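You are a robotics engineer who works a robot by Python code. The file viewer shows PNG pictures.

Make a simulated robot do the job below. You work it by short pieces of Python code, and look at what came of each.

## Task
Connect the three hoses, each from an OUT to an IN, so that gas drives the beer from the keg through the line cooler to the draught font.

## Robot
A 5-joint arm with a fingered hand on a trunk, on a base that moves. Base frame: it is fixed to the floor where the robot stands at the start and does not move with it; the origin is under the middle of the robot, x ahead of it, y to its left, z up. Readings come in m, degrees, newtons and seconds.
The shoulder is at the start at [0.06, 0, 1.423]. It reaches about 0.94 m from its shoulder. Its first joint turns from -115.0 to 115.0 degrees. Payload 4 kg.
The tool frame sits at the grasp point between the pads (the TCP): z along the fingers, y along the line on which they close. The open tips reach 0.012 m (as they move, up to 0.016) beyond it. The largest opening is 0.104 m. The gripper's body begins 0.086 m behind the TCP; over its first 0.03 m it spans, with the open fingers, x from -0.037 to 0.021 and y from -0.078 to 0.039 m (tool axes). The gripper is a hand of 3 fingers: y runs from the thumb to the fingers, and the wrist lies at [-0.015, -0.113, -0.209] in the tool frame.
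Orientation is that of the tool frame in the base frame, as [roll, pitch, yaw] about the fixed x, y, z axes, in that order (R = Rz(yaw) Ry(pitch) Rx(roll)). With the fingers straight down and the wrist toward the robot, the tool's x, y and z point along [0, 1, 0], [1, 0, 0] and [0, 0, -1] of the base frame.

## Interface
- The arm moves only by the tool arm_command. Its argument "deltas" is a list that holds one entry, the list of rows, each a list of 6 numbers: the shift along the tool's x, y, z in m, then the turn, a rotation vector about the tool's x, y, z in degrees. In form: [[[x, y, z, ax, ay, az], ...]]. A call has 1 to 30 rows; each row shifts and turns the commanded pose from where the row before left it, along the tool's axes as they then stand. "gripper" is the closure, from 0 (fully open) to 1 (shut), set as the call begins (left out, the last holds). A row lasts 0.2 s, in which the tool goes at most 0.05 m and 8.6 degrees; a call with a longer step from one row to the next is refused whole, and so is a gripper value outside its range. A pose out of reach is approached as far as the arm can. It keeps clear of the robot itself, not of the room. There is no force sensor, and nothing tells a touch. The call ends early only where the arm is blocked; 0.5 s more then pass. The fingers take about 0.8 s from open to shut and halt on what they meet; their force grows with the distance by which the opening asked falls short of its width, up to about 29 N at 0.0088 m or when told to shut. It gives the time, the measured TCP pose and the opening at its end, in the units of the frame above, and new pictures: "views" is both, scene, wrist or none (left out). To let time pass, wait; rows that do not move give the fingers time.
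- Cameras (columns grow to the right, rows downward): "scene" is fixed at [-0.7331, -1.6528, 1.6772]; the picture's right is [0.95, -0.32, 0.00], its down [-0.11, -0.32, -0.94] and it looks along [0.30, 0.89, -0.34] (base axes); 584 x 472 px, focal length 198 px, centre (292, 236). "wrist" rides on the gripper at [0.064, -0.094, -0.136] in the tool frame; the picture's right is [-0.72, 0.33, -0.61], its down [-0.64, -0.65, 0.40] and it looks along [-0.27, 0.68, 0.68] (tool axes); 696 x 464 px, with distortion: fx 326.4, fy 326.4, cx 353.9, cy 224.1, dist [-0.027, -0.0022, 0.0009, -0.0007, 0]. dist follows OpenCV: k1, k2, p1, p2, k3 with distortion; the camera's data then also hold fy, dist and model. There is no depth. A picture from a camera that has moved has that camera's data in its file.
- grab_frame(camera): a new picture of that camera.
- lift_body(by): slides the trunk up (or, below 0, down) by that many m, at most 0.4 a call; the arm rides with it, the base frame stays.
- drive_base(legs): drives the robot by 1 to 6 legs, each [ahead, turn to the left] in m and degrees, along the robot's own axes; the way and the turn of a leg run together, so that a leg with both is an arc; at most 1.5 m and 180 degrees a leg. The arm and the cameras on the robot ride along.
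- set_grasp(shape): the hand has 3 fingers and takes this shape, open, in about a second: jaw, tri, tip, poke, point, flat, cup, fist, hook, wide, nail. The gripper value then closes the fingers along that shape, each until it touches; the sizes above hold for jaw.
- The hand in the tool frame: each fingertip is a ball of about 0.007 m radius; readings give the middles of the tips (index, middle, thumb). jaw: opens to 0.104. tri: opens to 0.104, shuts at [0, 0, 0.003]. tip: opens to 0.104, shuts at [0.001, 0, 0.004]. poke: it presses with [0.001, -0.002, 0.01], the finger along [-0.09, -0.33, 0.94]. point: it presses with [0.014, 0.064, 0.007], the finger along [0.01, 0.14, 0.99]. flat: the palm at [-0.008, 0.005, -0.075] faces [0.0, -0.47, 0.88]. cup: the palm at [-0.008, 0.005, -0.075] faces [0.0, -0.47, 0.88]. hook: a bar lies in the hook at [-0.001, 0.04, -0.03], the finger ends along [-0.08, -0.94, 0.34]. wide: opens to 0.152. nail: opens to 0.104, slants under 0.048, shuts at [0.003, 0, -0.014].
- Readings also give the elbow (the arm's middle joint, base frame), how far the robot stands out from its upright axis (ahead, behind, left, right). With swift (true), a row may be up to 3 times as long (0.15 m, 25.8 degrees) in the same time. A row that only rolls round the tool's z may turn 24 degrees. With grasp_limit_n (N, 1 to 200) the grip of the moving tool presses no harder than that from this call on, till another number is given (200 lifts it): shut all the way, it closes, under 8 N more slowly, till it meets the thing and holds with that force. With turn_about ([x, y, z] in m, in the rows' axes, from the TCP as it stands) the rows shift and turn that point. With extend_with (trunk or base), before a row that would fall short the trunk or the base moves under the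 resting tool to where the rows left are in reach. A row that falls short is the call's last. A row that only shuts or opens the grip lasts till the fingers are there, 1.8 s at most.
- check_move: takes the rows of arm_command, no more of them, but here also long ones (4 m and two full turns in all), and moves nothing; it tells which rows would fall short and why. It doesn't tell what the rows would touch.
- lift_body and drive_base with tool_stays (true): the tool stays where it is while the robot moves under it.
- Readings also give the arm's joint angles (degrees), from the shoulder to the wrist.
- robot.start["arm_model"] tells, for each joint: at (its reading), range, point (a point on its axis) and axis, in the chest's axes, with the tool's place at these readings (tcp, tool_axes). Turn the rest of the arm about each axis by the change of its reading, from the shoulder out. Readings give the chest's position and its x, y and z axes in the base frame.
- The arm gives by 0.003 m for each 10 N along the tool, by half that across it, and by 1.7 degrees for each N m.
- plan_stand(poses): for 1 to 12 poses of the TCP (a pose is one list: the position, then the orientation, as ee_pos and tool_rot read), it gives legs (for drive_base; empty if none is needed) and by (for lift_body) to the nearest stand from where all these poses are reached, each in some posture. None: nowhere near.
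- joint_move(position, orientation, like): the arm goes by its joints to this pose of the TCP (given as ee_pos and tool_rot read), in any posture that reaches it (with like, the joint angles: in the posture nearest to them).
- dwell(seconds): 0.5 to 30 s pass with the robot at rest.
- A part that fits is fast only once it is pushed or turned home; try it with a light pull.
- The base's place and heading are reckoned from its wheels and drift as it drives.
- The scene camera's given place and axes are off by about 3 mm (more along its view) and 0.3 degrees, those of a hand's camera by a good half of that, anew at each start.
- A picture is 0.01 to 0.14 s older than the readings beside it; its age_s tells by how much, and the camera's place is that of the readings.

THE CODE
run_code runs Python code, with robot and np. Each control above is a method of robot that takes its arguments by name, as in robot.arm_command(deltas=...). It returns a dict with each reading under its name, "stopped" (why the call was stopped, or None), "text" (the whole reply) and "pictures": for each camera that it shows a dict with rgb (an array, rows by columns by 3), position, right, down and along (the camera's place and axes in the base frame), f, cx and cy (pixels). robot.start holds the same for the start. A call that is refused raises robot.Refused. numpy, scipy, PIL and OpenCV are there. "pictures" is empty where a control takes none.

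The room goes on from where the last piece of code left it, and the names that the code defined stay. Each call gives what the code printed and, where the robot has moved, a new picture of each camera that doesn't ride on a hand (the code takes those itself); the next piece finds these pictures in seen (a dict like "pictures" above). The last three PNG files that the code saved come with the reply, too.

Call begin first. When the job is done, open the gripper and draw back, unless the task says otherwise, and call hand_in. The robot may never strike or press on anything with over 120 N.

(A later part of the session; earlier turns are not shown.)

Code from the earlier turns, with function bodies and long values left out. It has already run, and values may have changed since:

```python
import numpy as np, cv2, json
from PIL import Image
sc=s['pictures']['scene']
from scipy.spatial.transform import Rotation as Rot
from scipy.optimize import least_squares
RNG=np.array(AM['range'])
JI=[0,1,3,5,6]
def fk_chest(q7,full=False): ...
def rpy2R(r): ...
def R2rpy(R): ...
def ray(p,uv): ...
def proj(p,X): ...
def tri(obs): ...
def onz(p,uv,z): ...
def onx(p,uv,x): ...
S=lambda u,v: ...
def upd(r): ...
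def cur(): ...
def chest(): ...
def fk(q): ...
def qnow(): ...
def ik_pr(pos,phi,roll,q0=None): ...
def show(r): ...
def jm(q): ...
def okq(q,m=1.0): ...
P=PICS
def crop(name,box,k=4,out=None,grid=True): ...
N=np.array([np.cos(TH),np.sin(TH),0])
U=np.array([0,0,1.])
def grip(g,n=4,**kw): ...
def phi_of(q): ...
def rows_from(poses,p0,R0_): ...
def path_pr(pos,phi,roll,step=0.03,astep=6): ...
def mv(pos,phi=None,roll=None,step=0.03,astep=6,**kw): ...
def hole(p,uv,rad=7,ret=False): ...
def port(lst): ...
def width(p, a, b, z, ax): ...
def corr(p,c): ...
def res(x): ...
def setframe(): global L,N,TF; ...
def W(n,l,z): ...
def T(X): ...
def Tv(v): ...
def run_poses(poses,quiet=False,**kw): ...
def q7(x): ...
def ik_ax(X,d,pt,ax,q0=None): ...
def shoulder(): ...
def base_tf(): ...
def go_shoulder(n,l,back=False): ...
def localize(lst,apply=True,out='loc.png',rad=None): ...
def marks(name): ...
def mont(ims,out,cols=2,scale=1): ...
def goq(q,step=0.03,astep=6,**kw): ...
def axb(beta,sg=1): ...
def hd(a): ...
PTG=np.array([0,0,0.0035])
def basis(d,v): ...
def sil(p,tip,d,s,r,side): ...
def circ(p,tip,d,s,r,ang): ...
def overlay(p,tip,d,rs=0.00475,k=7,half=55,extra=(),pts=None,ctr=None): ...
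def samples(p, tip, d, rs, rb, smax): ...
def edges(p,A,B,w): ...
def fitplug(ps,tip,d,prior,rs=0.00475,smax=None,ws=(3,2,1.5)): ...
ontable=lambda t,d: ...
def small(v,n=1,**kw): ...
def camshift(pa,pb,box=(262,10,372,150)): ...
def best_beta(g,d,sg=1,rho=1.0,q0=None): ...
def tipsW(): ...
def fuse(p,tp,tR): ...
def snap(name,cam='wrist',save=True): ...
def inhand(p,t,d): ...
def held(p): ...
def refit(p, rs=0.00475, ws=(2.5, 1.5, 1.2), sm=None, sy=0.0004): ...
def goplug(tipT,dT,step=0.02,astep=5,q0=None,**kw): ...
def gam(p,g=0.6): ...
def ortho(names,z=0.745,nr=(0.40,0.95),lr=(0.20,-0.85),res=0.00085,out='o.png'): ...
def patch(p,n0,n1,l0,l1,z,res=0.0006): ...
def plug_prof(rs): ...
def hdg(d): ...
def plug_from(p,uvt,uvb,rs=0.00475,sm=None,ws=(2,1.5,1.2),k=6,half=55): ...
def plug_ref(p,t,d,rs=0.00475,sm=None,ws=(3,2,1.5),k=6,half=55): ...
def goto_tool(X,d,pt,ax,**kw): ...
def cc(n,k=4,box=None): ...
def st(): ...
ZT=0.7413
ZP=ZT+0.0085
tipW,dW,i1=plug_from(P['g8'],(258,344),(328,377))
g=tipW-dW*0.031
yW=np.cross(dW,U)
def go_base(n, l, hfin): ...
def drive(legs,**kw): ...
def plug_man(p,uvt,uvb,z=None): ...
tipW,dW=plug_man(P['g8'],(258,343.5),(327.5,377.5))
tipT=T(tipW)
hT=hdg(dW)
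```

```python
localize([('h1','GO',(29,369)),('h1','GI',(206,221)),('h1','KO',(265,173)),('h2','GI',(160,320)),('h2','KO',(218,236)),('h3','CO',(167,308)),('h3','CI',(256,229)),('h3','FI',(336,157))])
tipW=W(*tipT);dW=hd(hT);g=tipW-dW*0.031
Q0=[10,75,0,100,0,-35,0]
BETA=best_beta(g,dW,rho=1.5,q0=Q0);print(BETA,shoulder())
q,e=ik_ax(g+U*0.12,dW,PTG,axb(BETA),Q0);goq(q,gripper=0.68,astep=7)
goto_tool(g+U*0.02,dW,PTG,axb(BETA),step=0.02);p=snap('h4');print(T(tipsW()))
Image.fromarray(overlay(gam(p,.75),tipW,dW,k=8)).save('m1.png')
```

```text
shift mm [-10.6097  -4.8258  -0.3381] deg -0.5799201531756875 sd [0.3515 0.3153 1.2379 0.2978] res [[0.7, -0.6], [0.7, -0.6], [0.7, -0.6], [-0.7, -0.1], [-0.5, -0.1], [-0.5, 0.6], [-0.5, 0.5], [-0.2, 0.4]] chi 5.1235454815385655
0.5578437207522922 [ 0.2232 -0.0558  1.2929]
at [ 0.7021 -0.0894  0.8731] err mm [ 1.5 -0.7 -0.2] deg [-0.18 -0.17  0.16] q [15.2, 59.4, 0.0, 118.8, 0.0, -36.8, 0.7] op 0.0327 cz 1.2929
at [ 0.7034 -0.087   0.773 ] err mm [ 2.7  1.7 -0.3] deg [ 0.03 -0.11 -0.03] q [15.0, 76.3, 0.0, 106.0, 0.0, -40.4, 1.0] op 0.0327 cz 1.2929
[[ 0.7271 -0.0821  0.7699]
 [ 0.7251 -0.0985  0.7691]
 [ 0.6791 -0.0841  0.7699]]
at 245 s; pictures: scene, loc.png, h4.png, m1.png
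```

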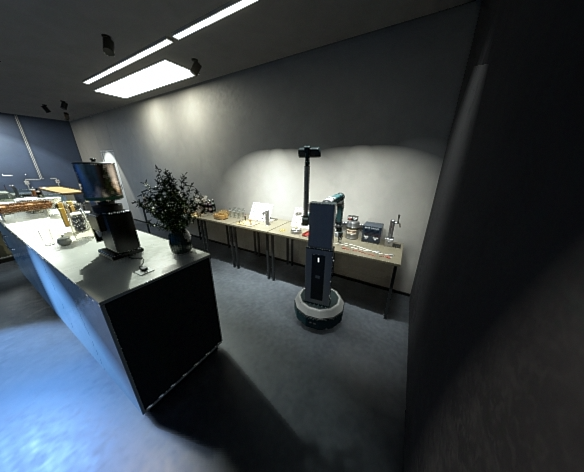

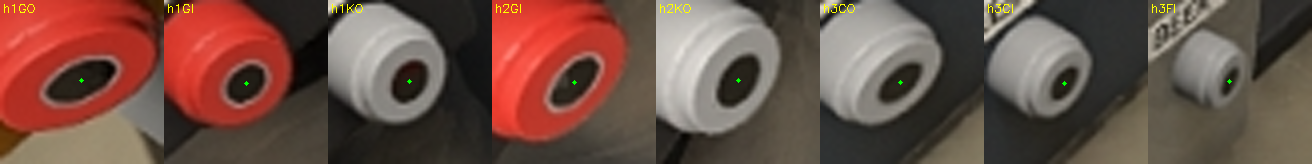

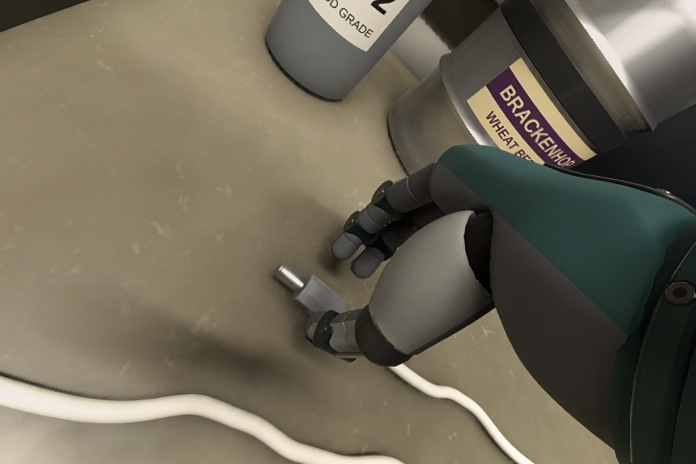

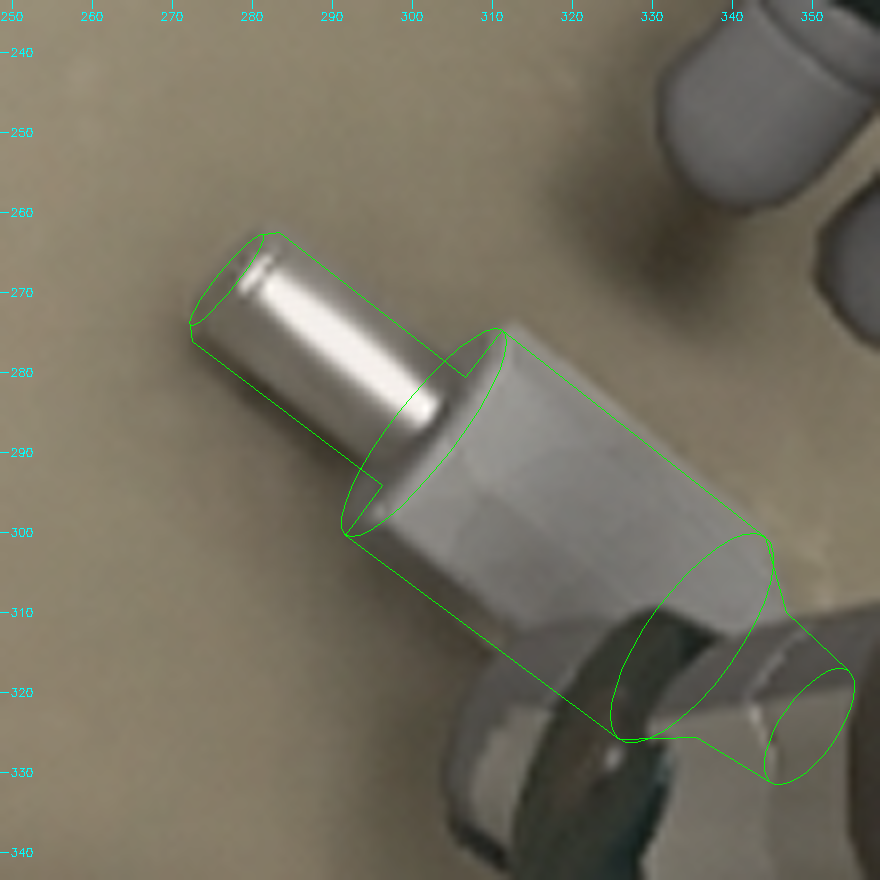

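```python
tipW=tipW+N*0.0006-dW*0.0005
g=tipW-dW*0.0315;g[2]=0.7535
goto_tool(g,dW,PTG,axb(BETA),step=0.008);print(T(tipsW()).ravel())
g[2]=0.7462
goto_tool(g,dW,PTG,axb(BETA),step=0.003);print(T(tipsW()).ravel())
snap('i0',save=False)
r=grip(1.0,n=5,grasp_limit_n=200);st();print(T(tipsW()).ravel())
p=snap('i1',save=False)
r=small((0,0,0.033),3);snap('i2',save=False);st()
HP=PTG+np.array([0.0315,-0.001,0]);HD=axb(BETA)
goplug((0.72,-0.14,0.785),45);snap('i3',save=False);st()
goplug((0.74,-0.19,0.785),0);snap('i4',save=False);st()
upd(robot.dwell(seconds=5));snap('i5');st()
mont([cc(n) for n in('i0','i1','i2','i3','i4','i5')],'m1.png',cols=3)
```

```text
at [ 0.6982 -0.0899  0.7588] err mm [-2.3 -0.3  1.9] deg [ 0.1   0.37 -0.03] q [15.2, 82.9, 0.0, 106.1, 0.0, -57.5, 0.7] op 0.0327 cz 1.293
[ 0.7222 -0.085   0.7599  0.7202 -0.1014  0.7591  0.6749 -0.0871  0.7514]
at [ 0.6992 -0.0871  0.7569] err mm [-1.3  2.5  7.3] deg [0.09 0.33 0.06] q [15.1, 83.6, 0.0, 105.3, 0.0, -57.9, 0.7] op 0.0342 cz 1.2927
[ 0.7231 -0.0822  0.7583  0.7212 -0.0986  0.7575  0.6755 -0.0853  0.7501]
t 250.3 op 0.01 [[0.0063, 0.0078, 0.0034], [-0.0061, 0.0077, 0.0043], [0.0002, -0.0185, 0.0021]]
[ 0.7099 -0.0848  0.7537  0.7086 -0.0971  0.7527  0.6834 -0.0879  0.7492]
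t 251.3 op 0.01 [[0.0064, 0.008, 0.0031], [-0.0061, 0.0077, 0.0043], [-0.0008, -0.0187, 0.0025]]
at [ 0.6981 -0.166   0.7876] err mm [-1.5 -1.8  0.6] deg [-0.04  0.03 -0.1 ] q [26.0, 76.3, 0.0, 81.6, 0.0, 21.2, 28.7] op 0.009 cz 1.2922
t 255.3 op 0.009 [[0.0096, 0.0067, 0.0042], [-0.0093, 0.0076, 0.0032], [0.0001, -0.0186, 0.0017]]
at [ 0.7098 -0.1931  0.7849] err mm [ 1.4 -0.4 -2.1] deg [-0.15 -0.15  0.1 ] q [29.4, 75.9, 0.0, 83.4, 0.0, 20.0, 70.2] op 0.0088 cz 1.2922
t 258.3 op 0.0088 [[0.0075, 0.0066, 0.0036], [-0.0096, 0.0073, 0.0038], [-0.001, -0.0192, 0.0019]]
t 263.6 op 0.0076 [[0.009, 0.0068, 0.0042], [-0.008, 0.0063, 0.0032], [0.0016, -0.0174, 0.002]]
at 264 s; pictures: scene, i5.png, m1.png
```

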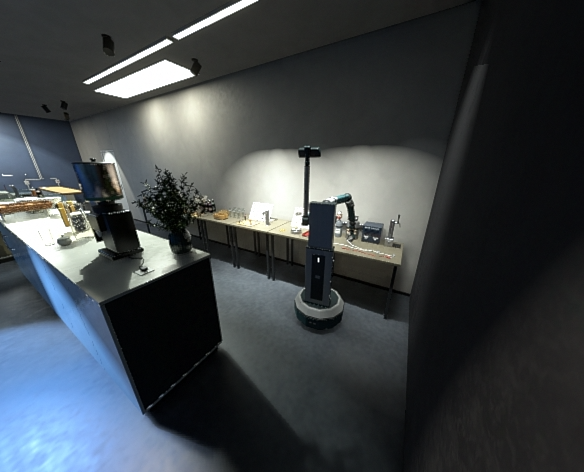

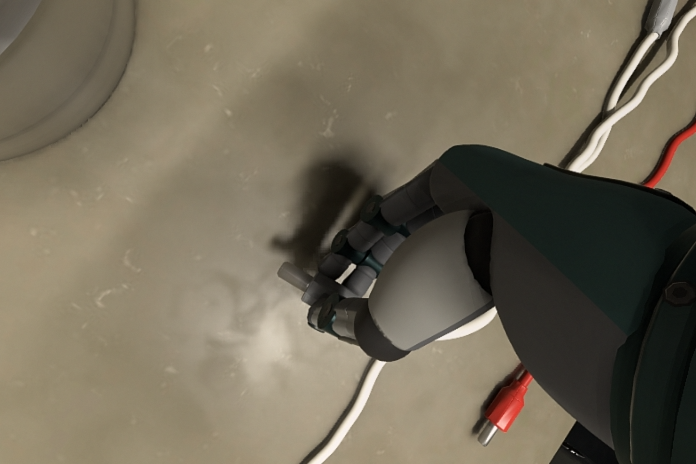

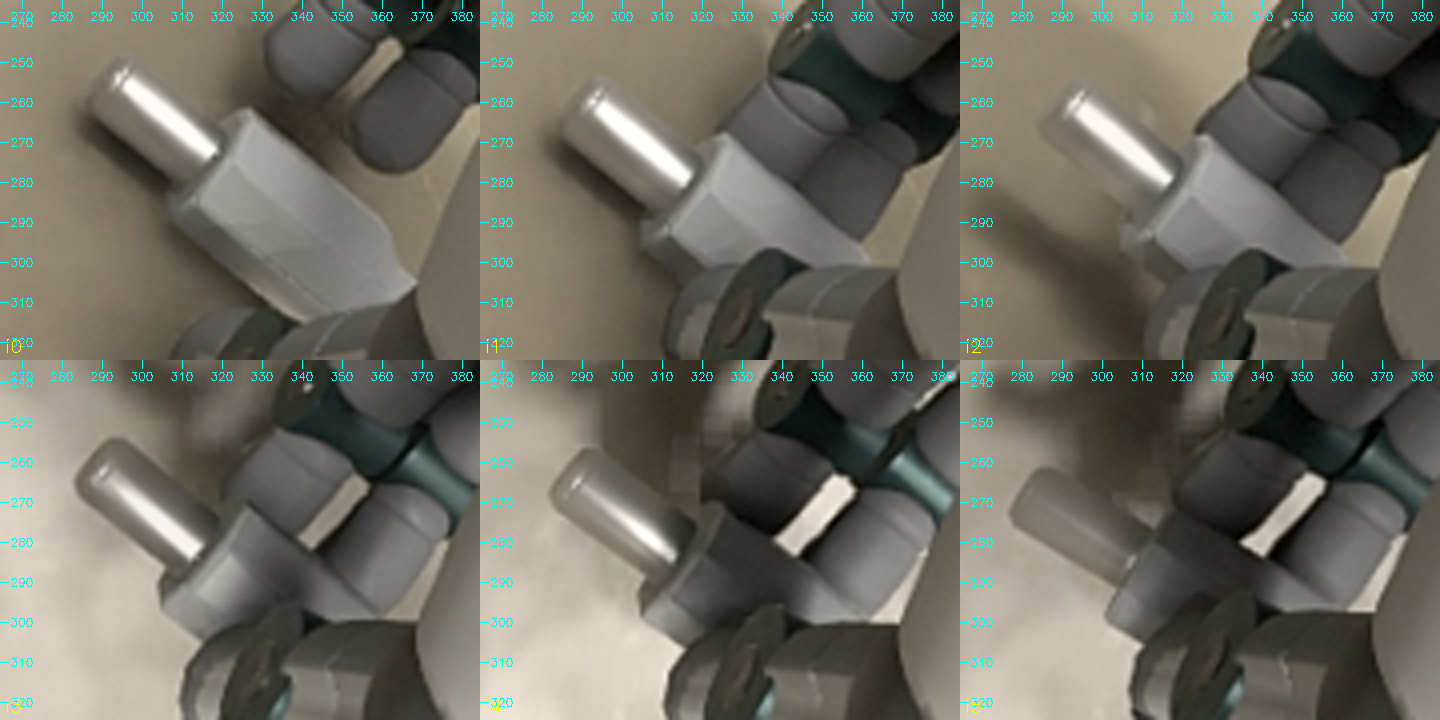

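```python
def Rgrasp(d,beta=0,rho=0,sg=1):
    b=np.radians(beta);z=d*np.sin(b)-U*np.cos(b);x=sg*(d*np.cos(b)+U*np.sin(b));y=np.cross(z,x)
    R=np.stack([x,y,z],1)
    return Rot.from_rotvec(d*np.radians(rho)*np.sign(np.cross(d,y)[2])).as_matrix()@R
def ik_w(X,Rt,d,pt=PTG,w=(3,1.0,0.5),q0=None):
    # weights: about plug axis (rho), about closing line (beta), about vertical (yaw)
    q0=qnow() if q0 is None else np.array(q0,float);B=np.stack([d,np.cross(U,d),U],0)
    def f(x):
        p,R=fk(q7(x));return np.r_[(p+R@pt-X)*1000,np.array(w)*(B@Rot.from_matrix(R@Rt.T).as_rotvec())]
    lo,hi=RNG[JI].T
    s=least_squares(f,np.clip(q0[JI],lo+.01,hi-.01),bounds=(lo,hi),xtol=1e-13,ftol=1e-13,gtol=1e-13)
    return q7(s.x),np.degrees(s.fun[3:]/np.array(w)),np.linalg.norm(s.fun[:3])
def gograsp(X,d,beta=0,rho=0,sg=1,q0=None,w=(3,1.0,0.5),**kw):
    q,er,e=ik_w(X,Rgrasp(d,beta,rho,sg),d,q0=q0,w=w)
    if e>0.3: raise Exception(f'no ik {q} {e}')
    print('ori err (rho,beta,yaw)',np.round(er,1),end=' ')
    return goq(q,**kw)
gograsp(W(0.70,-0.09,0.775),hd(84),0,-5,q0=Q0,step=0.04,astep=8)
snap('i6',save=False);st()
small((0,0,-0.022),3)
r=grip(0.68,n=3)
gograsp(W(0.70,-0.09,0.785),hd(84),0,0,step=0.02)
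p=snap('i7');print(T(tipsW()))
crop(gam(p,.75),(240,240,380,370),7,'m1.png')
```

```text
ori err (rho,beta,yaw) [ 0.  -0.   0.1] at [ 0.6985 -0.0894  0.7784] err mm [-1.8  0.6 -0.1] deg [-0.07  0.51 -0.09] q [15.2, 73.8, 0.0, 104.8, 0.0, -30.1, 0.1] op 0.0077 cz 1.2922
t 270.1 op 0.0077 [[0.008, 0.005, 0.0043], [-0.0088, 0.0074, 0.0044], [-0.0016, -0.017, 0.002]]
ori err (rho,beta,yaw) [ 0.  -0.   0.1] at [ 0.6993 -0.0899  0.7875] err mm [-0.7  0.1 -1. ] deg [-0.07 -0.4  -0.1 ] q [15.2, 73.6, 0.0, 108.2, 0.0, -39.2, 0.1] op 0.0313 cz 1.2922
[[ 0.7239 -0.0835  0.7839]
 [ 0.722  -0.102   0.7835]
 [ 0.6764 -0.0874  0.7842]]
at 274 s; pictures: scene, i7.png, m1.png
```

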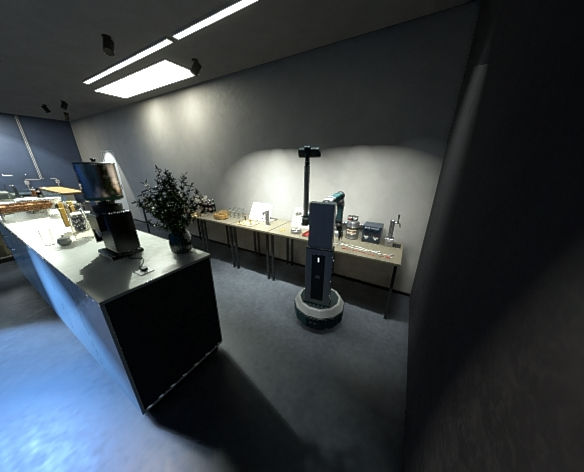

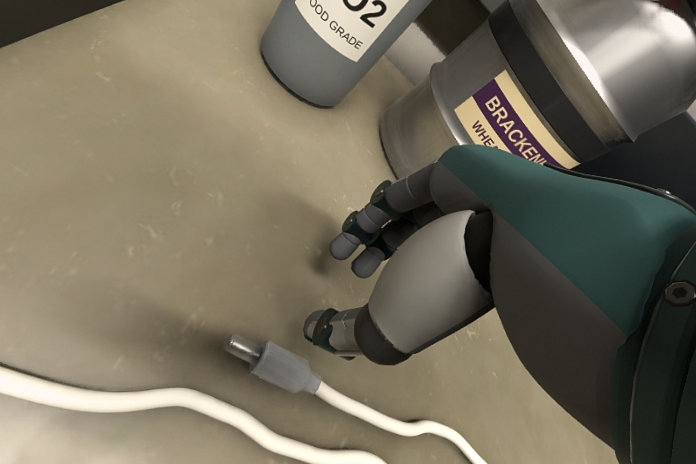

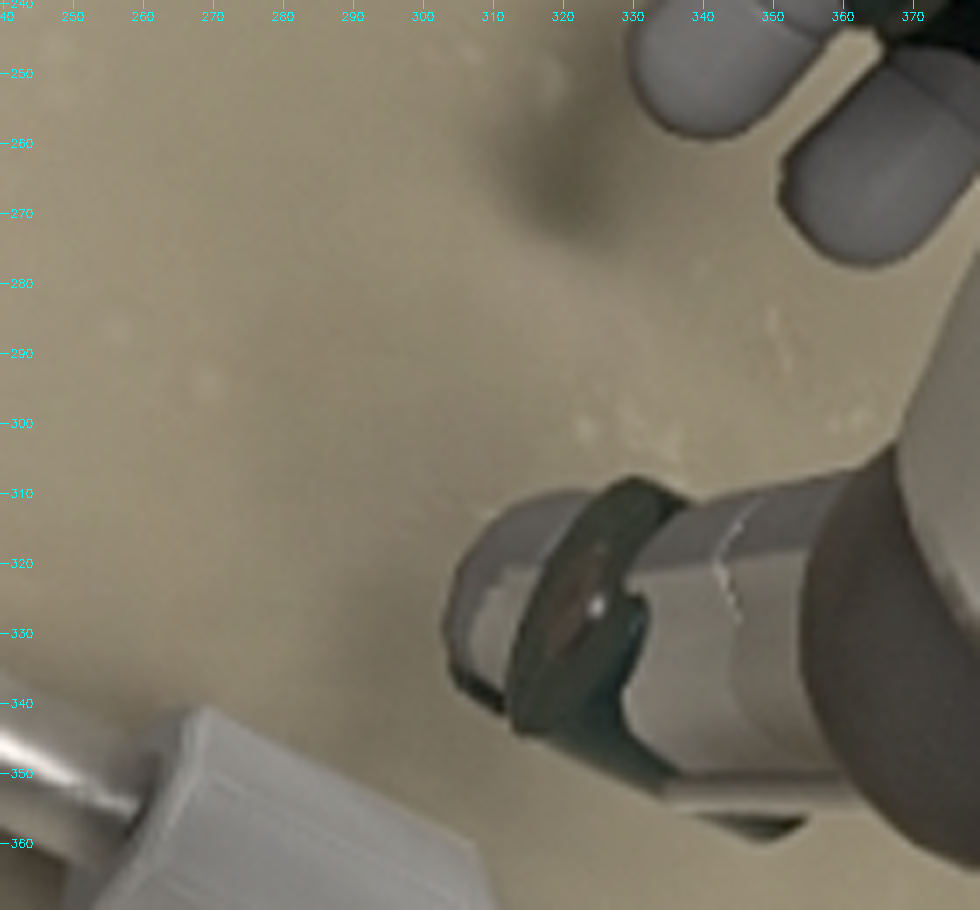

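```python
tipW,dW=plug_man(p,(229,342),(318,387))
Image.fromarray(overlay(gam(p,.75),tipW,dW,k=7,half=65,ctr=(275,365))).save('m1.png')
g=tipW-dW*0.0315
for w in[(3,1,0.5),(3,3,0.5),(3,1,3)]: print(ik_w(g,Rgrasp(dW),dW,w=w))
```

```text
plug tip [ 0.6592 -0.0596  0.7498] hdg 90.2 len 0.0573
(array([ 15.6412,  79.2292,   0.    , 109.5551,   0.    , -45.8626,  -2.7048]), array([ 0.0157,  1.6337, -4.4567]), np.float64(4.463651959120809e-05))
(array([ 15.8381,  79.2611,   0.    , 109.5575,   0.    , -45.8169,  -0.4347]), array([ 0.0169,  0.2634, -6.466 ]), np.float64(6.465398969359451e-05))
(array([ 15.2298,  79.1599,   0.    , 109.5408,   0.    , -45.8758,  -7.3532]), array([ 0.0652,  4.4377, -0.3361]), np.float64(0.00012168740512205358))
at 274 s; pictures: m1.png
```

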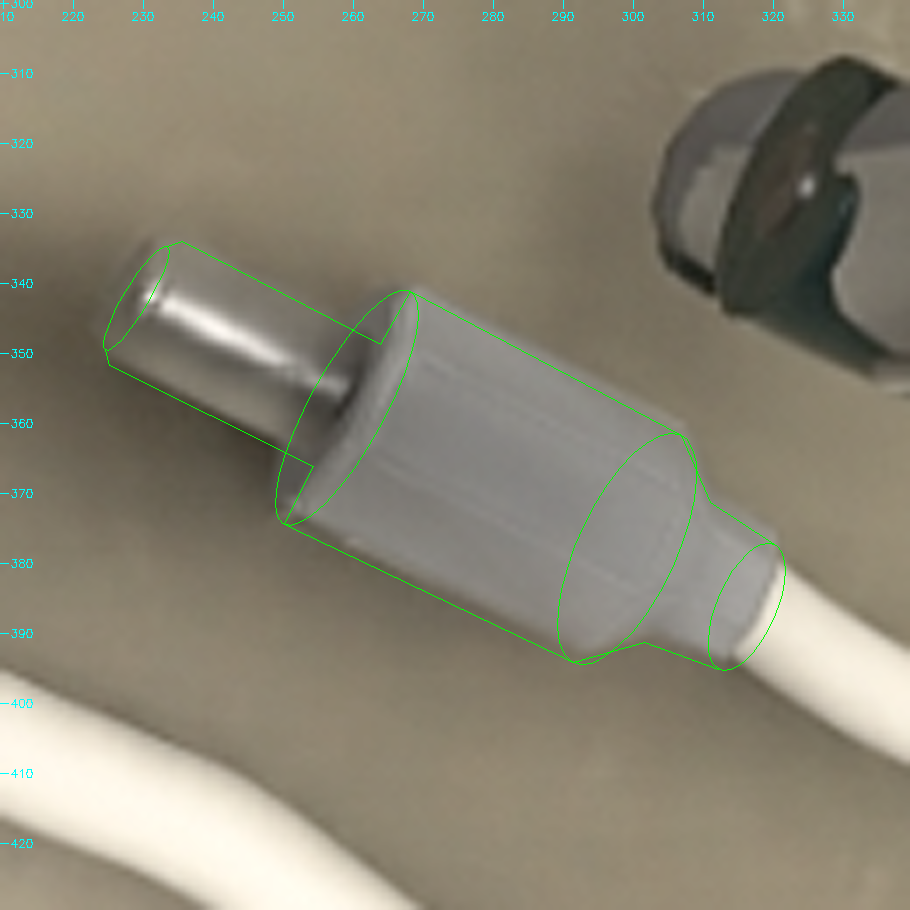

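```python
tipW=tipW+N*0.0004
g=tipW-dW*0.0315;g[2]=0.772;wg=(3,2,0.5)
gograsp(g,dW,0,0.5,w=wg,step=0.02,gripper=0.71)
g[2]=0.7535;gograsp(g,dW,0,0.5,w=wg,step=0.008);print(T(tipsW()).ravel())
g[2]=0.7465;gograsp(g,dW,0,0.5,w=wg,step=0.003);print(T(tipsW()).ravel())
snap('j0',save=False)
r=grip(1.0,n=5,grasp_limit_n=200);st();print(T(tipsW()).ravel())
p=snap('j1',save=False)
r=small((0,0,0.033),3);snap('j2',save=False);st()
HP=PTG+np.array([0.0315,-0.001,0]);HD=axb(0)
goplug((0.72,-0.14,0.785),45,step=0.04,astep=8);snap('j3',save=False);st()
goplug((0.74,-0.19,0.785),0,step=0.04,astep=8);snap('j4',save=False);st()
upd(robot.dwell(seconds=3));snap('j5');st()
mont([cc(n) for n in('j0','j1','j2','j3','j4','j5')],'m1.png',cols=3)
```

```text
ori err (rho,beta,yaw) [ 0.   0.5 -6.1] at [ 0.6608 -0.0913  0.7756] err mm [ 1.1 -0.2  0.1] deg [ 0.13 -0.2  -0.32] q [15.9, 75.8, 0.0, 112.9, 0.0, -46.5, -0.7] op 0.0307 cz 1.2922
ori err (rho,beta,yaw) [ 0.   0.5 -6.1] at [ 0.6605 -0.091   0.7591] err mm [0.8 0.1 2.1] deg [-0.33  0.25  0.47] q [15.7, 78.5, 0.0, 110.2, 0.0, -45.9, -1.4] op 0.0307 cz 1.2924
[ 0.6833 -0.0839  0.7546  0.6833 -0.1028  0.7552  0.6373 -0.0882  0.7564]
ori err (rho,beta,yaw) [ 0.   0.5 -6.1] at [ 0.6595 -0.0909  0.7584] err mm [-0.2  0.2  8.4] deg [ 0.12  0.7  -0.04] q [15.8, 78.6, 0.0, 109.7, 0.0, -45.1, -0.7] op 0.0322 cz 1.292
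[ 0.6823 -0.084   0.7537  0.6822 -0.1029  0.7542  0.6378 -0.0884  0.7567]
t 279.9 op 0.0056 [[0.0101, 0.0019, 0.0037], [-0.0089, 0.0034, 0.0038], [0.0005, -0.023, 0.0028]]
[ 0.6635 -0.08    0.755   0.6631 -0.0991  0.7551  0.6378 -0.087   0.756 ]
t 281.6 op 0.0046 [[0.0086, 0.0024, 0.0037], [-0.0089, 0.0034, 0.0038], [-0.0007, -0.0227, 0.0036]]
at [ 0.6995 -0.1642  0.7864] err mm [-0.3  0.1 -0.8] deg [-0.01 -0.01  0.77] q [25.7, 76.8, 0.0, 80.4, 0.0, 22.7, 27.9] op 0.0044 cz 1.2927
t 284.5 op 0.0044 [[0.0086, 0.0024, 0.0037], [-0.0089, 0.0034, 0.0038], [-0.0005, -0.0221, 0.0038]]
at [ 0.7078 -0.1928  0.789 ] err mm [-0.7  0.1  1.8] deg [-0.    0.   -0.33] q [29.5, 75.5, 0.0, 83.6, 0.0, 20.9, 70.3] op 0.0002 cz 1.2927
t 286.2 op 0.0002 [[0.0076, 0.0018, 0.0047], [-0.0111, -0.0009, 0.0013], [-0.0008, -0.0014, 0.0015]]
t 289.2 op 0.0002 [[0.0086, 0.0015, 0.0047], [-0.0102, -0.0014, 0.0002], [0.0014, 0.0012, -0.0002]]
at 289 s; pictures: scene, j5.png, m1.png
```

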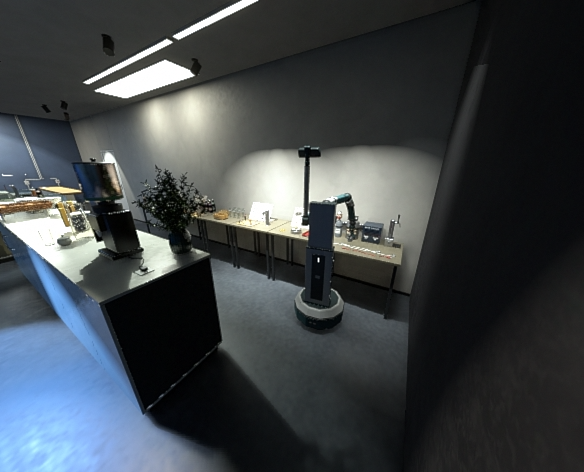

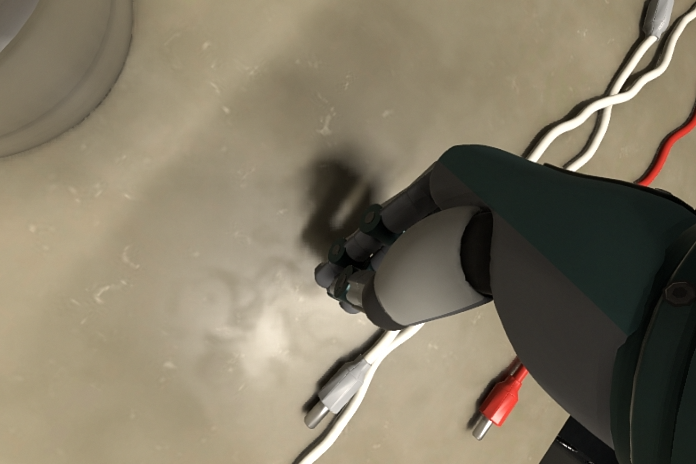

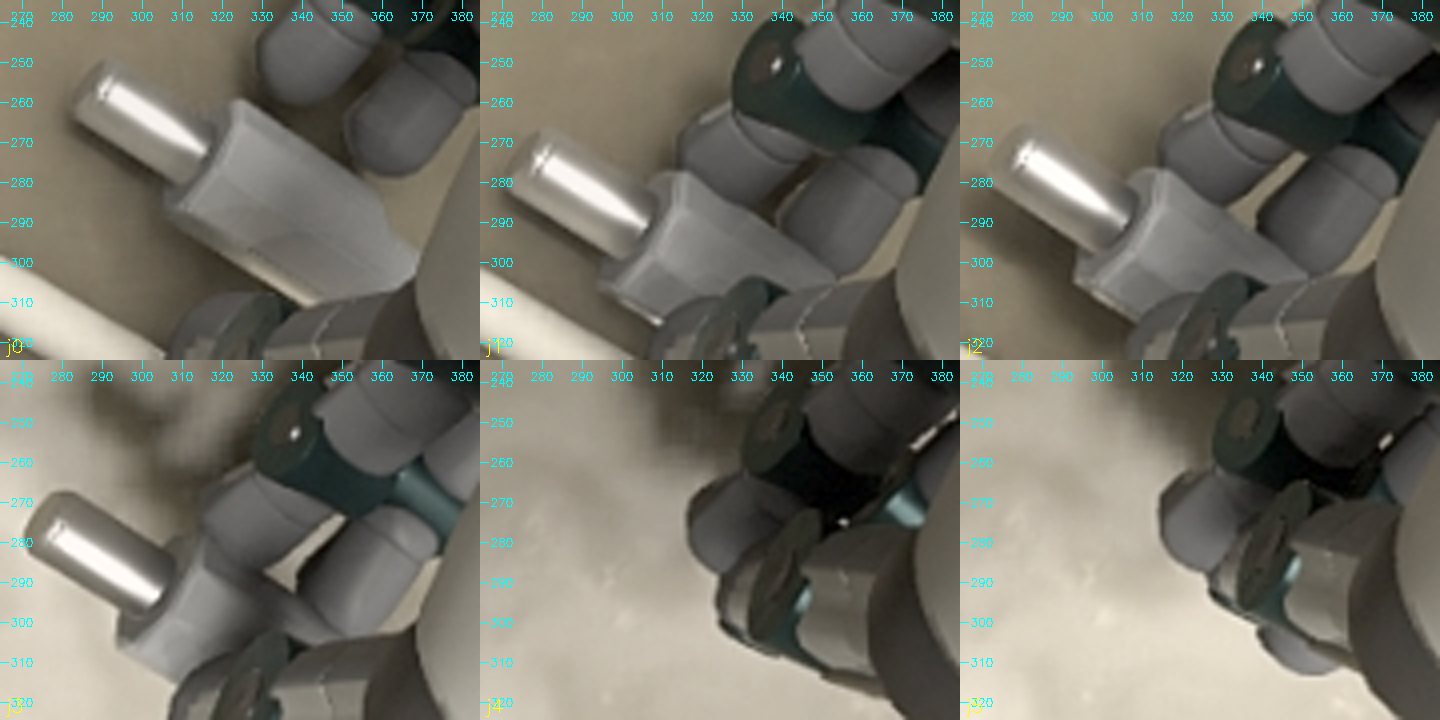

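```python
mv(W(0.62,-0.16,0.93),60,20,gripper=0.0,astep=7);snap('e3',save=False)
mv(W(0.60,-0.42,0.98),60,0,astep=7);snap('e4',save=False)
mv(W(0.58,-0.65,0.98),55,0,astep=7);snap('e5',save=False)
mv(W(0.58,-0.02,0.98),55,0,astep=7);snap('e6',save=False)
ortho(['e3','e4','e5','e6'])
```

```text
at [ 0.623  -0.1633  0.9329] err mm [ 3.  -3.3  2.9] deg [-0.1   0.29  0.04] q [27.9, 45.5, 0.0, 132.3, 0.0, -27.6, 19.7] op 0.0967 cz 1.2927
at [ 0.6001 -0.418   0.9743] err mm [ 0.1  2.  -5.7] deg [0.28 0.27 0.17] q [54.9, 44.4, 0.0, 112.6, 0.0, -6.6, 0.2] op 0.0967 cz 1.2927
at [ 0.5782 -0.6505  0.9796] err mm [-1.8 -0.5 -0.4] deg [ 0.13 -0.04 -0.26] q [69.7, 61.1, 0.0, 75.3, 0.0, 8.8, 0.3] op 0.0967 cz 1.2928
Traceback (most recent call last):
  File "code44", line 5, in <module>
    mv(W(0.58,-0.02,0.98),55,0,astep=7);snap('e6',save=False)
    ~~^^^^^^^^^^^^^^^^^^^^^^^^^^^^^^^^^
  File "code9", line 29, in mv
    return run_poses(path_pr(np.array(pos),phi_of(q0) if phi is None else phi,q0[6] if roll is None else roll,step,astep),**kw)
                     ~~~~~~~^^^^^^^^^^^^^^^^^^^^^^^^^^^^^^^^^^^^^^^^^^^^^^^^^^^^^^^^^^^^^^^^^^^^^^^^^^^^^^^^^^^^^^^^^^^^^
  File "code9", line 16, in path_pr
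    if e>1e-3 or not okq(q,0.3): raise Exception(f'unreachable t={t} q={q} e={e}')
                                 ^^^^^^^^^^^^^^^^^^^^^^^^^^^^^^^^^^^^^^^^^^^^^^^^^
Exception: unreachable t=0.9090909090909092 q=[ 15.1599  35.2059   0.     146.9991   0.     -37.1868   0.0273] e=0.0007377864837532517
at 298 s; pictures: scene
```

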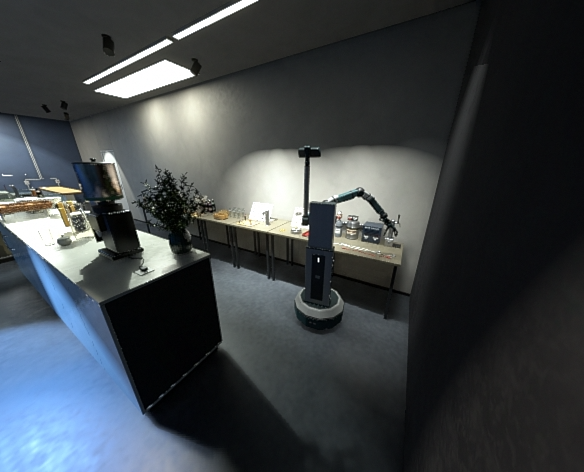

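```python
mv(W(0.62,-0.03,0.95),65,0,astep=7);snap('e6',save=False)
ortho(['e3','e4','e5','e6'])
mont([P[n]['rgb'] for n in('e6','e3','e4','e5')],'m1.png')
```

```text
at [ 0.6193 -0.0297  0.9519] err mm [-0.7  0.3  1.9] deg [-0.21 -0.11  0.41] q [7.6, 40.1, 0.0, 132.9, 0.0, -18.2, -0.2] op 0.0967 cz 1.2927
at 306 s; pictures: scene, o.png, m1.png
```

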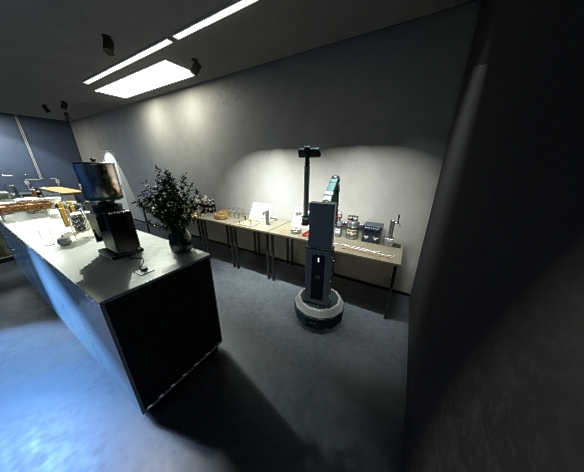

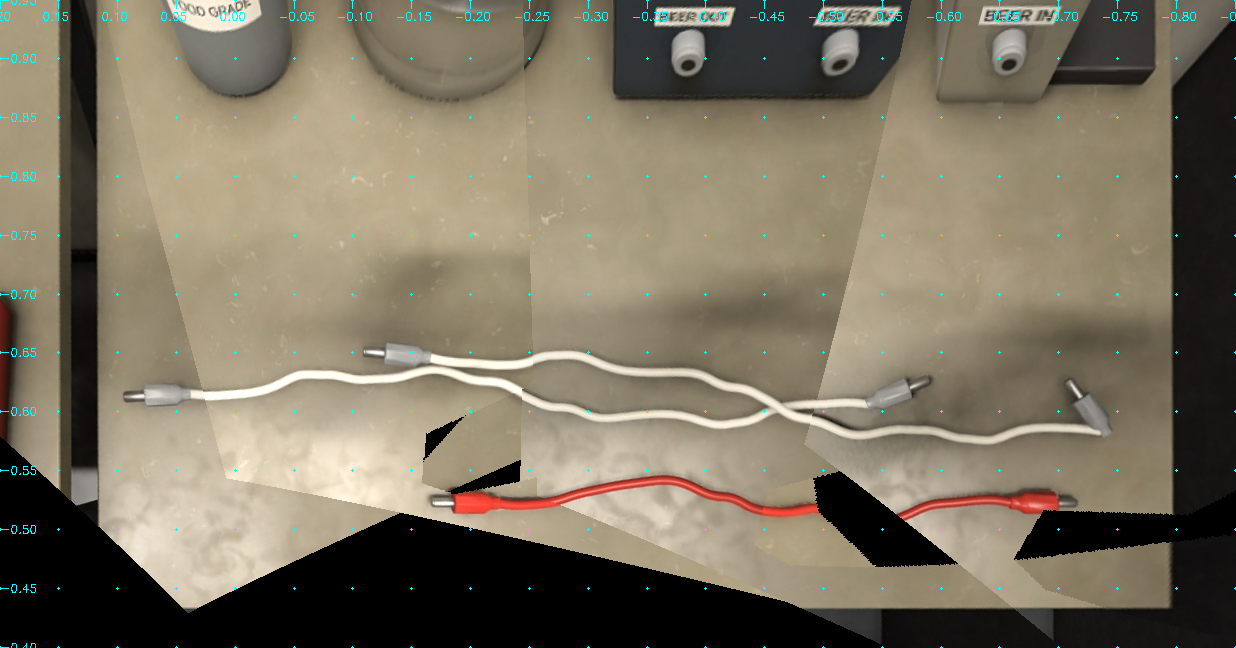

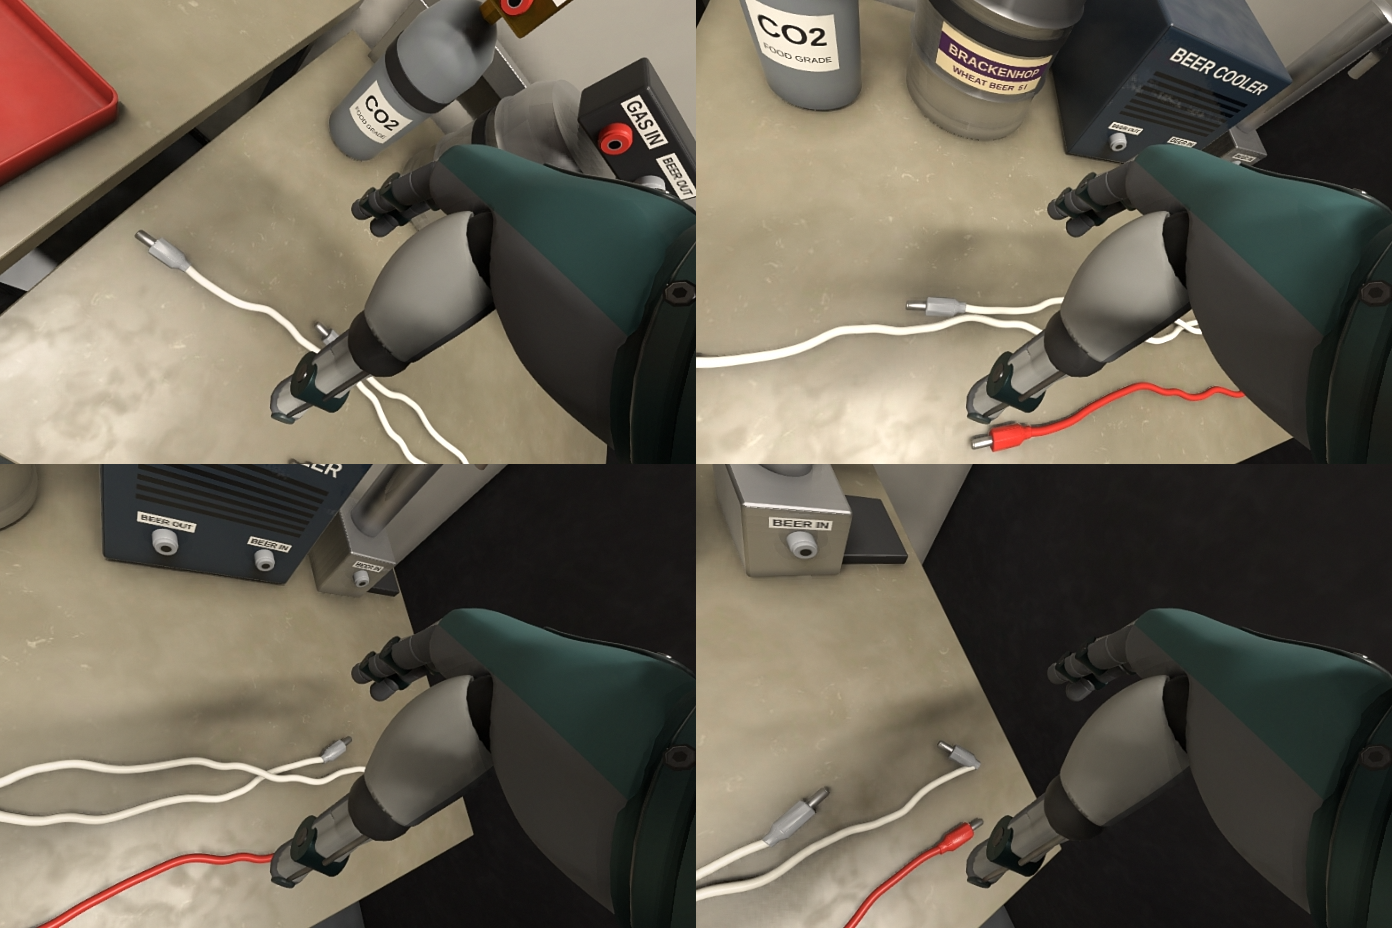

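```python
def tipsz(): return np.round(T(tipsW())[:,2],4)
gograsp(W(0.685,-0.078,0.80),hd(87),0,1,w=wg,q0=Q0,step=0.04,astep=8,gripper=0.71)
gograsp(W(0.685,-0.078,0.7505),hd(87),0,1,w=wg,step=0.02);print(tipsz())
gograsp(W(0.60,-0.078,0.7503),hd(87),0,1,w=wg,step=0.012);print(tipsz())
snap('l1',save=False)
gograsp(W(0.615,-0.078,0.7505),hd(87),0,1,w=wg,step=0.012)
gograsp(W(0.615,-0.085,0.80),hd(87),0,1,w=wg,step=0.02)
gograsp(W(0.635,-0.17,0.80),hd(80),0,1,w=wg,step=0.03)
p=snap('l2')
ortho(['l2'],nr=(0.5,0.75),lr=(0.05,-0.3),res=0.0004)
```

```text
ori err (rho,beta,yaw) [ 0.   0.1 -1.4] at [ 0.685  -0.0766  0.8046] err mm [0.1 1.4 1.1] deg [ 0.11 -0.21  0.01] q [13.7, 70.9, 0.0, 113.2, 0.0, -42.3, 0.0] op 0.0311 cz 1.2927
ori err (rho,beta,yaw) [ 0.   0.1 -1.5] at [ 0.6858 -0.0799  0.754 ] err mm [ 0.9 -1.9  0. ] deg [ 0.02 -0.1  -0.47] q [14.1, 79.4, 0.0, 105.9, 0.0, -43.4, -0.1] op 0.0314 cz 1.2928
[0.7498 0.7511 0.7504]
ori err (rho,beta,yaw) [ 0.   0.2 -2.4] at [ 0.5996 -0.0769  0.7532] err mm [-0.3  1.1 -0.6] deg [-0.2  -0.18  0.35] q [14.8, 81.1, 0.0, 118.4, 0.0, -57.7, -0.7] op 0.0298 cz 1.2928
[0.749  0.7504 0.7494]
ori err (rho,beta,yaw) [ 0.   0.2 -2.2] at [ 0.6158 -0.0781  0.7535] err mm [ 0.9 -0.1 -0.5] deg [ 0.21  0.08 -0.34] q [14.8, 80.4, 0.0, 116.1, 0.0, -54.4, 0.0] op 0.032 cz 1.2927
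ori err (rho,beta,yaw) [ 0.   0.3 -3.1] at [ 0.6128 -0.0846  0.8036] err mm [-2.2  0.4  0.1] deg [-0.01  0.1  -0.13] q [15.9, 71.9, 0.0, 123.9, 0.0, -53.8, -0.6] op 0.032 cz 1.2927
ori err (rho,beta,yaw) [ 0.   0.6 -6.7] at [ 0.6356 -0.1702  0.8028] err mm [ 0.7 -0.3 -0.7] deg [-0.09  0.04  0.01] q [26.9, 71.1, 0.0, 118.5, 0.0, -47.6, -1.1] op 0.032 cz 1.2927
at 316 s; pictures: scene, l2.png, o.png
```

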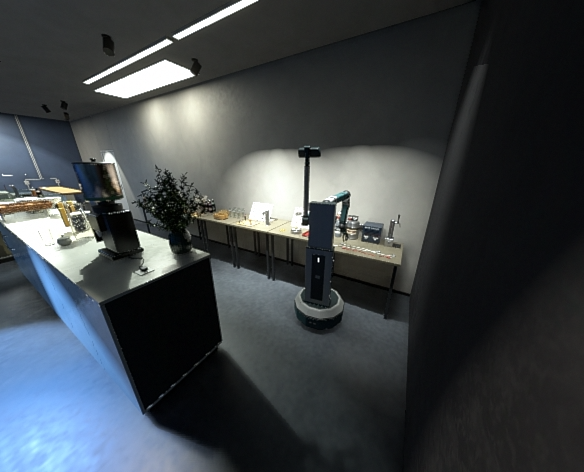

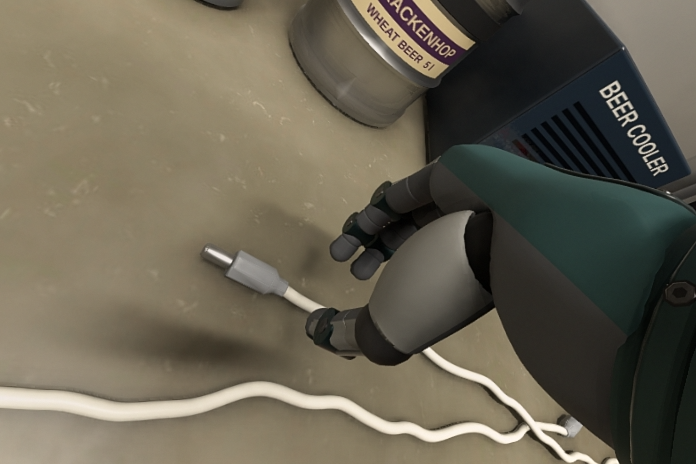

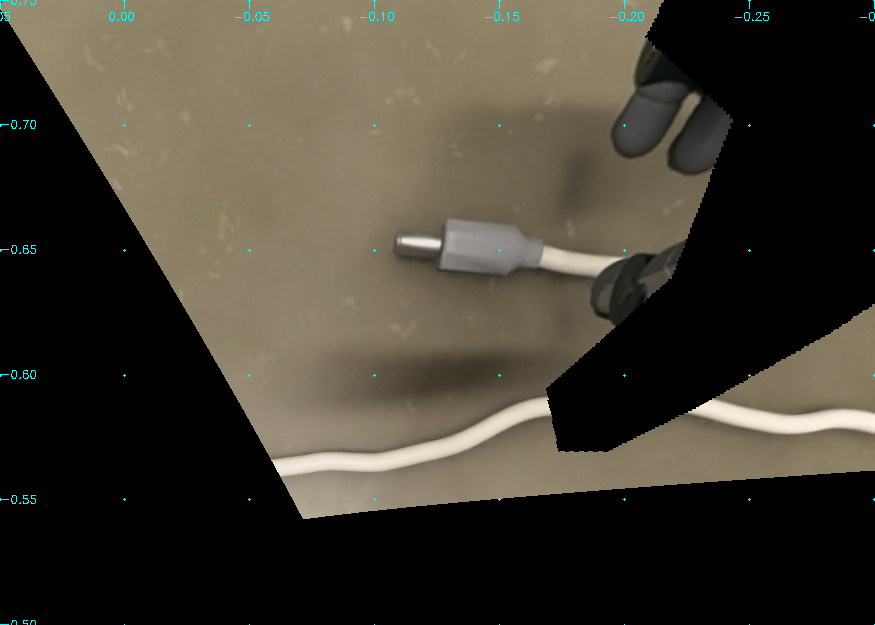

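```python
tipW,dW=plug_man(P['l2'],(204.5,251.5),(285,290.5))
def descend(tipW,dW,s=0.0315,beta=0,rho=0.5,sg=1,w=(3,1.2,0.5),gr=0.68,zc=0.7472,q0=None):
    g=tipW-dW*s;g[2]=0.78
    gograsp(g,dW,beta,rho,sg,w=w,step=0.03,astep=7,gripper=gr,q0=q0)
    g[2]=0.756;gograsp(g,dW,beta,rho,sg,w=w,step=0.01);print(tipsz())
    g[2]=zc;gograsp(g,dW,beta,rho,sg,w=w,step=0.004);print(tipsz())
    print('along',np.round((tipW-tipsW())@dW,4),'across',np.round((tipsW()-tipW)@np.cross(dW,U),4))
descend(tipW,dW)
p=snap('m0')
Image.fromarray(overlay(gam(p,.75),tipW,dW,k=7,half=60)).save('m1.png')
```

```text
plug tip [ 0.6497 -0.1085  0.7498] hdg 85.6 len 0.0557
ori err (rho,beta,yaw) [ 0.   1.6 -6.6] at [ 0.6472 -0.1428  0.7831] err mm [-0.1 -3.  -0.4] deg [-0.21  0.31  0.09] q [22.5, 74.3, 0.0, 114.8, 0.0, -46.3, -3.1] op 0.0351 cz 1.2928
ori err (rho,beta,yaw) [ 0.   1.6 -6.6] at [ 0.6472 -0.1373  0.7605] err mm [-0.1  2.5  1. ] deg [ 0.11 -0.16 -0.  ] q [22.0, 78.3, 0.0, 111.6, 0.0, -47.6, -2.4] op 0.0351 cz 1.2927
[0.7569 0.7571 0.7572]
ori err (rho,beta,yaw) [ 0.   1.6 -6.5] at [ 0.6474 -0.1396  0.7519] err mm [0.1 0.2 1.2] deg [ 0.11 -0.16  0.08] q [22.3, 79.8, 0.0, 110.1, 0.0, -47.6, -2.6] op 0.0355 cz 1.2929
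[0.7483 0.7485 0.7493]
along [0.0252 0.0432 0.0279] across [ 0.0253  0.0225 -0.0244]
at 319 s; pictures: scene, m0.png, m1.png
```

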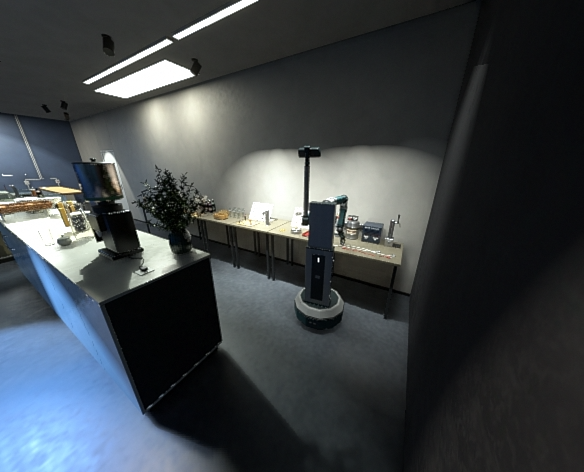

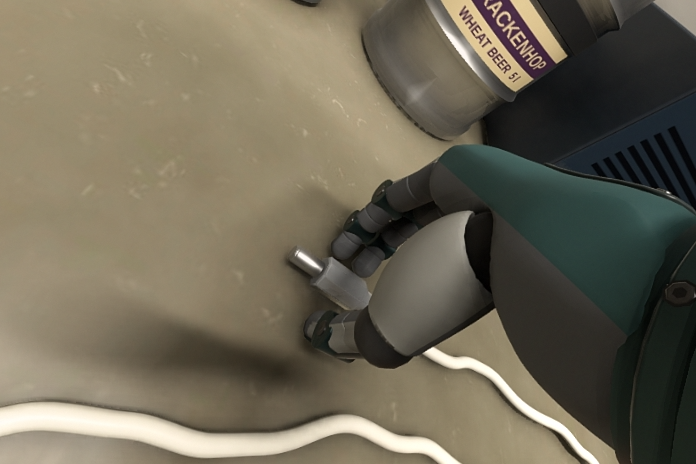

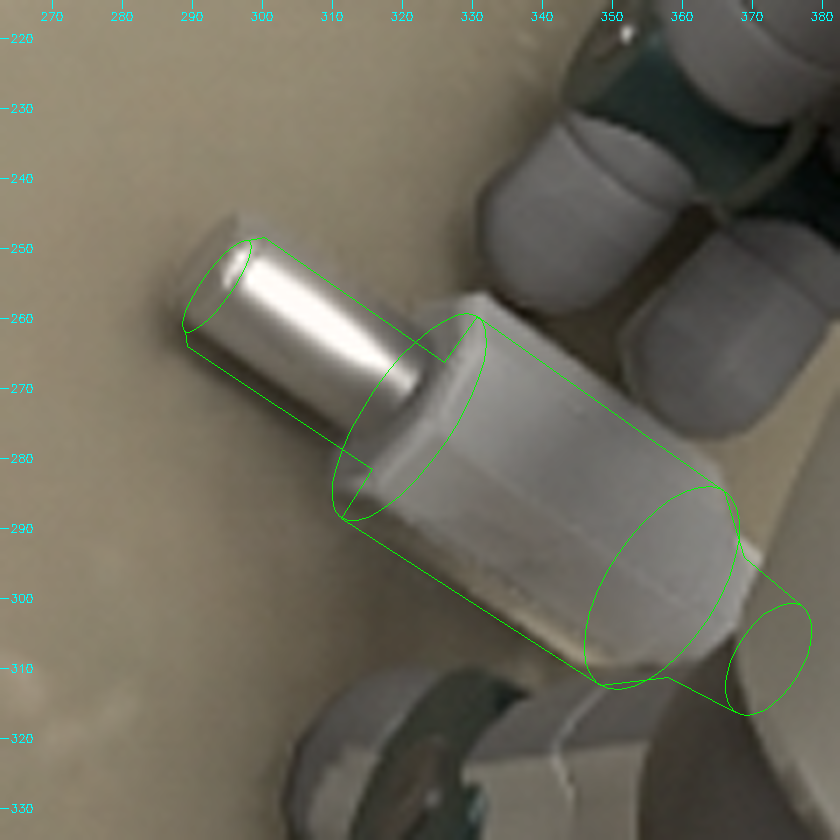

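```python
small((0.001,0.001,0))
r=grip(1.0,n=5,grasp_limit_n=200);st();print(tipsz())
p=snap('n1',save=False)
r=small((0,0,0.033),3);snap('n2',save=False);st()
HP=PTG+np.array([0.0315,-0.001,0]);HD=axb(-1.5)
def go_pr_plug(tipT,h,**kw):
    return goplug(tipT,h,q0=[20,75,0,85,0,20,30],**kw)
go_pr_plug((0.71,-0.15,0.785),45,step=0.04,astep=8);snap('n3',save=False);st()
go_pr_plug((0.74,-0.19,0.785),0,step=0.04,astep=8);snap('n4',save=False);st()
upd(robot.dwell(seconds=3));snap('n5');st()
mont([cc(n) for n in('m0','n1','n2','n3','n4','n5')],'m1.png',cols=3)
```

```text
t 321.7 op 0.002 [[0.0084, 0.0029, 0.003], [-0.0068, 0.0018, 0.0008], [0.0019, -0.0018, -0.0008]]
[0.7478 0.7504 0.7517]
t 323.0 op 0.0001 [[0.0097, 0.0042, 0.0037], [-0.0083, -0.0007, 0.0009], [0.0026, -0.0024, -0.0003]]
at [ 0.6897 -0.1755  0.7884] err mm [-0.6 -0.8  0.7] deg [0.06 0.12 0.21] q [27.1, 77.0, 0.0, 79.3, 0.0, 26.5, 26.1] op 0.0001 cz 1.2927
t 326.2 op 0.0001 [[0.0087, 0.0032, 0.0042], [-0.0106, -0.0025, 0.0006], [0.0012, 0.0, -0.0004]]
at [ 0.7087 -0.1919  0.7866] err mm [ 0.1  1.6 -1.2] deg [-0.06 -0.19 -0.04] q [29.4, 76.0, 0.0, 82.1, 0.0, 22.9, 68.9] op 0.0001 cz 1.2927
t 327.8 op 0.0001 [[0.0074, 0.003, 0.0041], [-0.0091, -0.0028, 0.0013], [0.0012, 0.0, -0.0004]]
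t 331.1 op 0.0001 [[0.009, 0.003, 0.004], [-0.0106, -0.0073, -0.0021], [0.0016, 0.0021, -0.0009]]
at 331 s; pictures: scene, n5.png, m1.png
```

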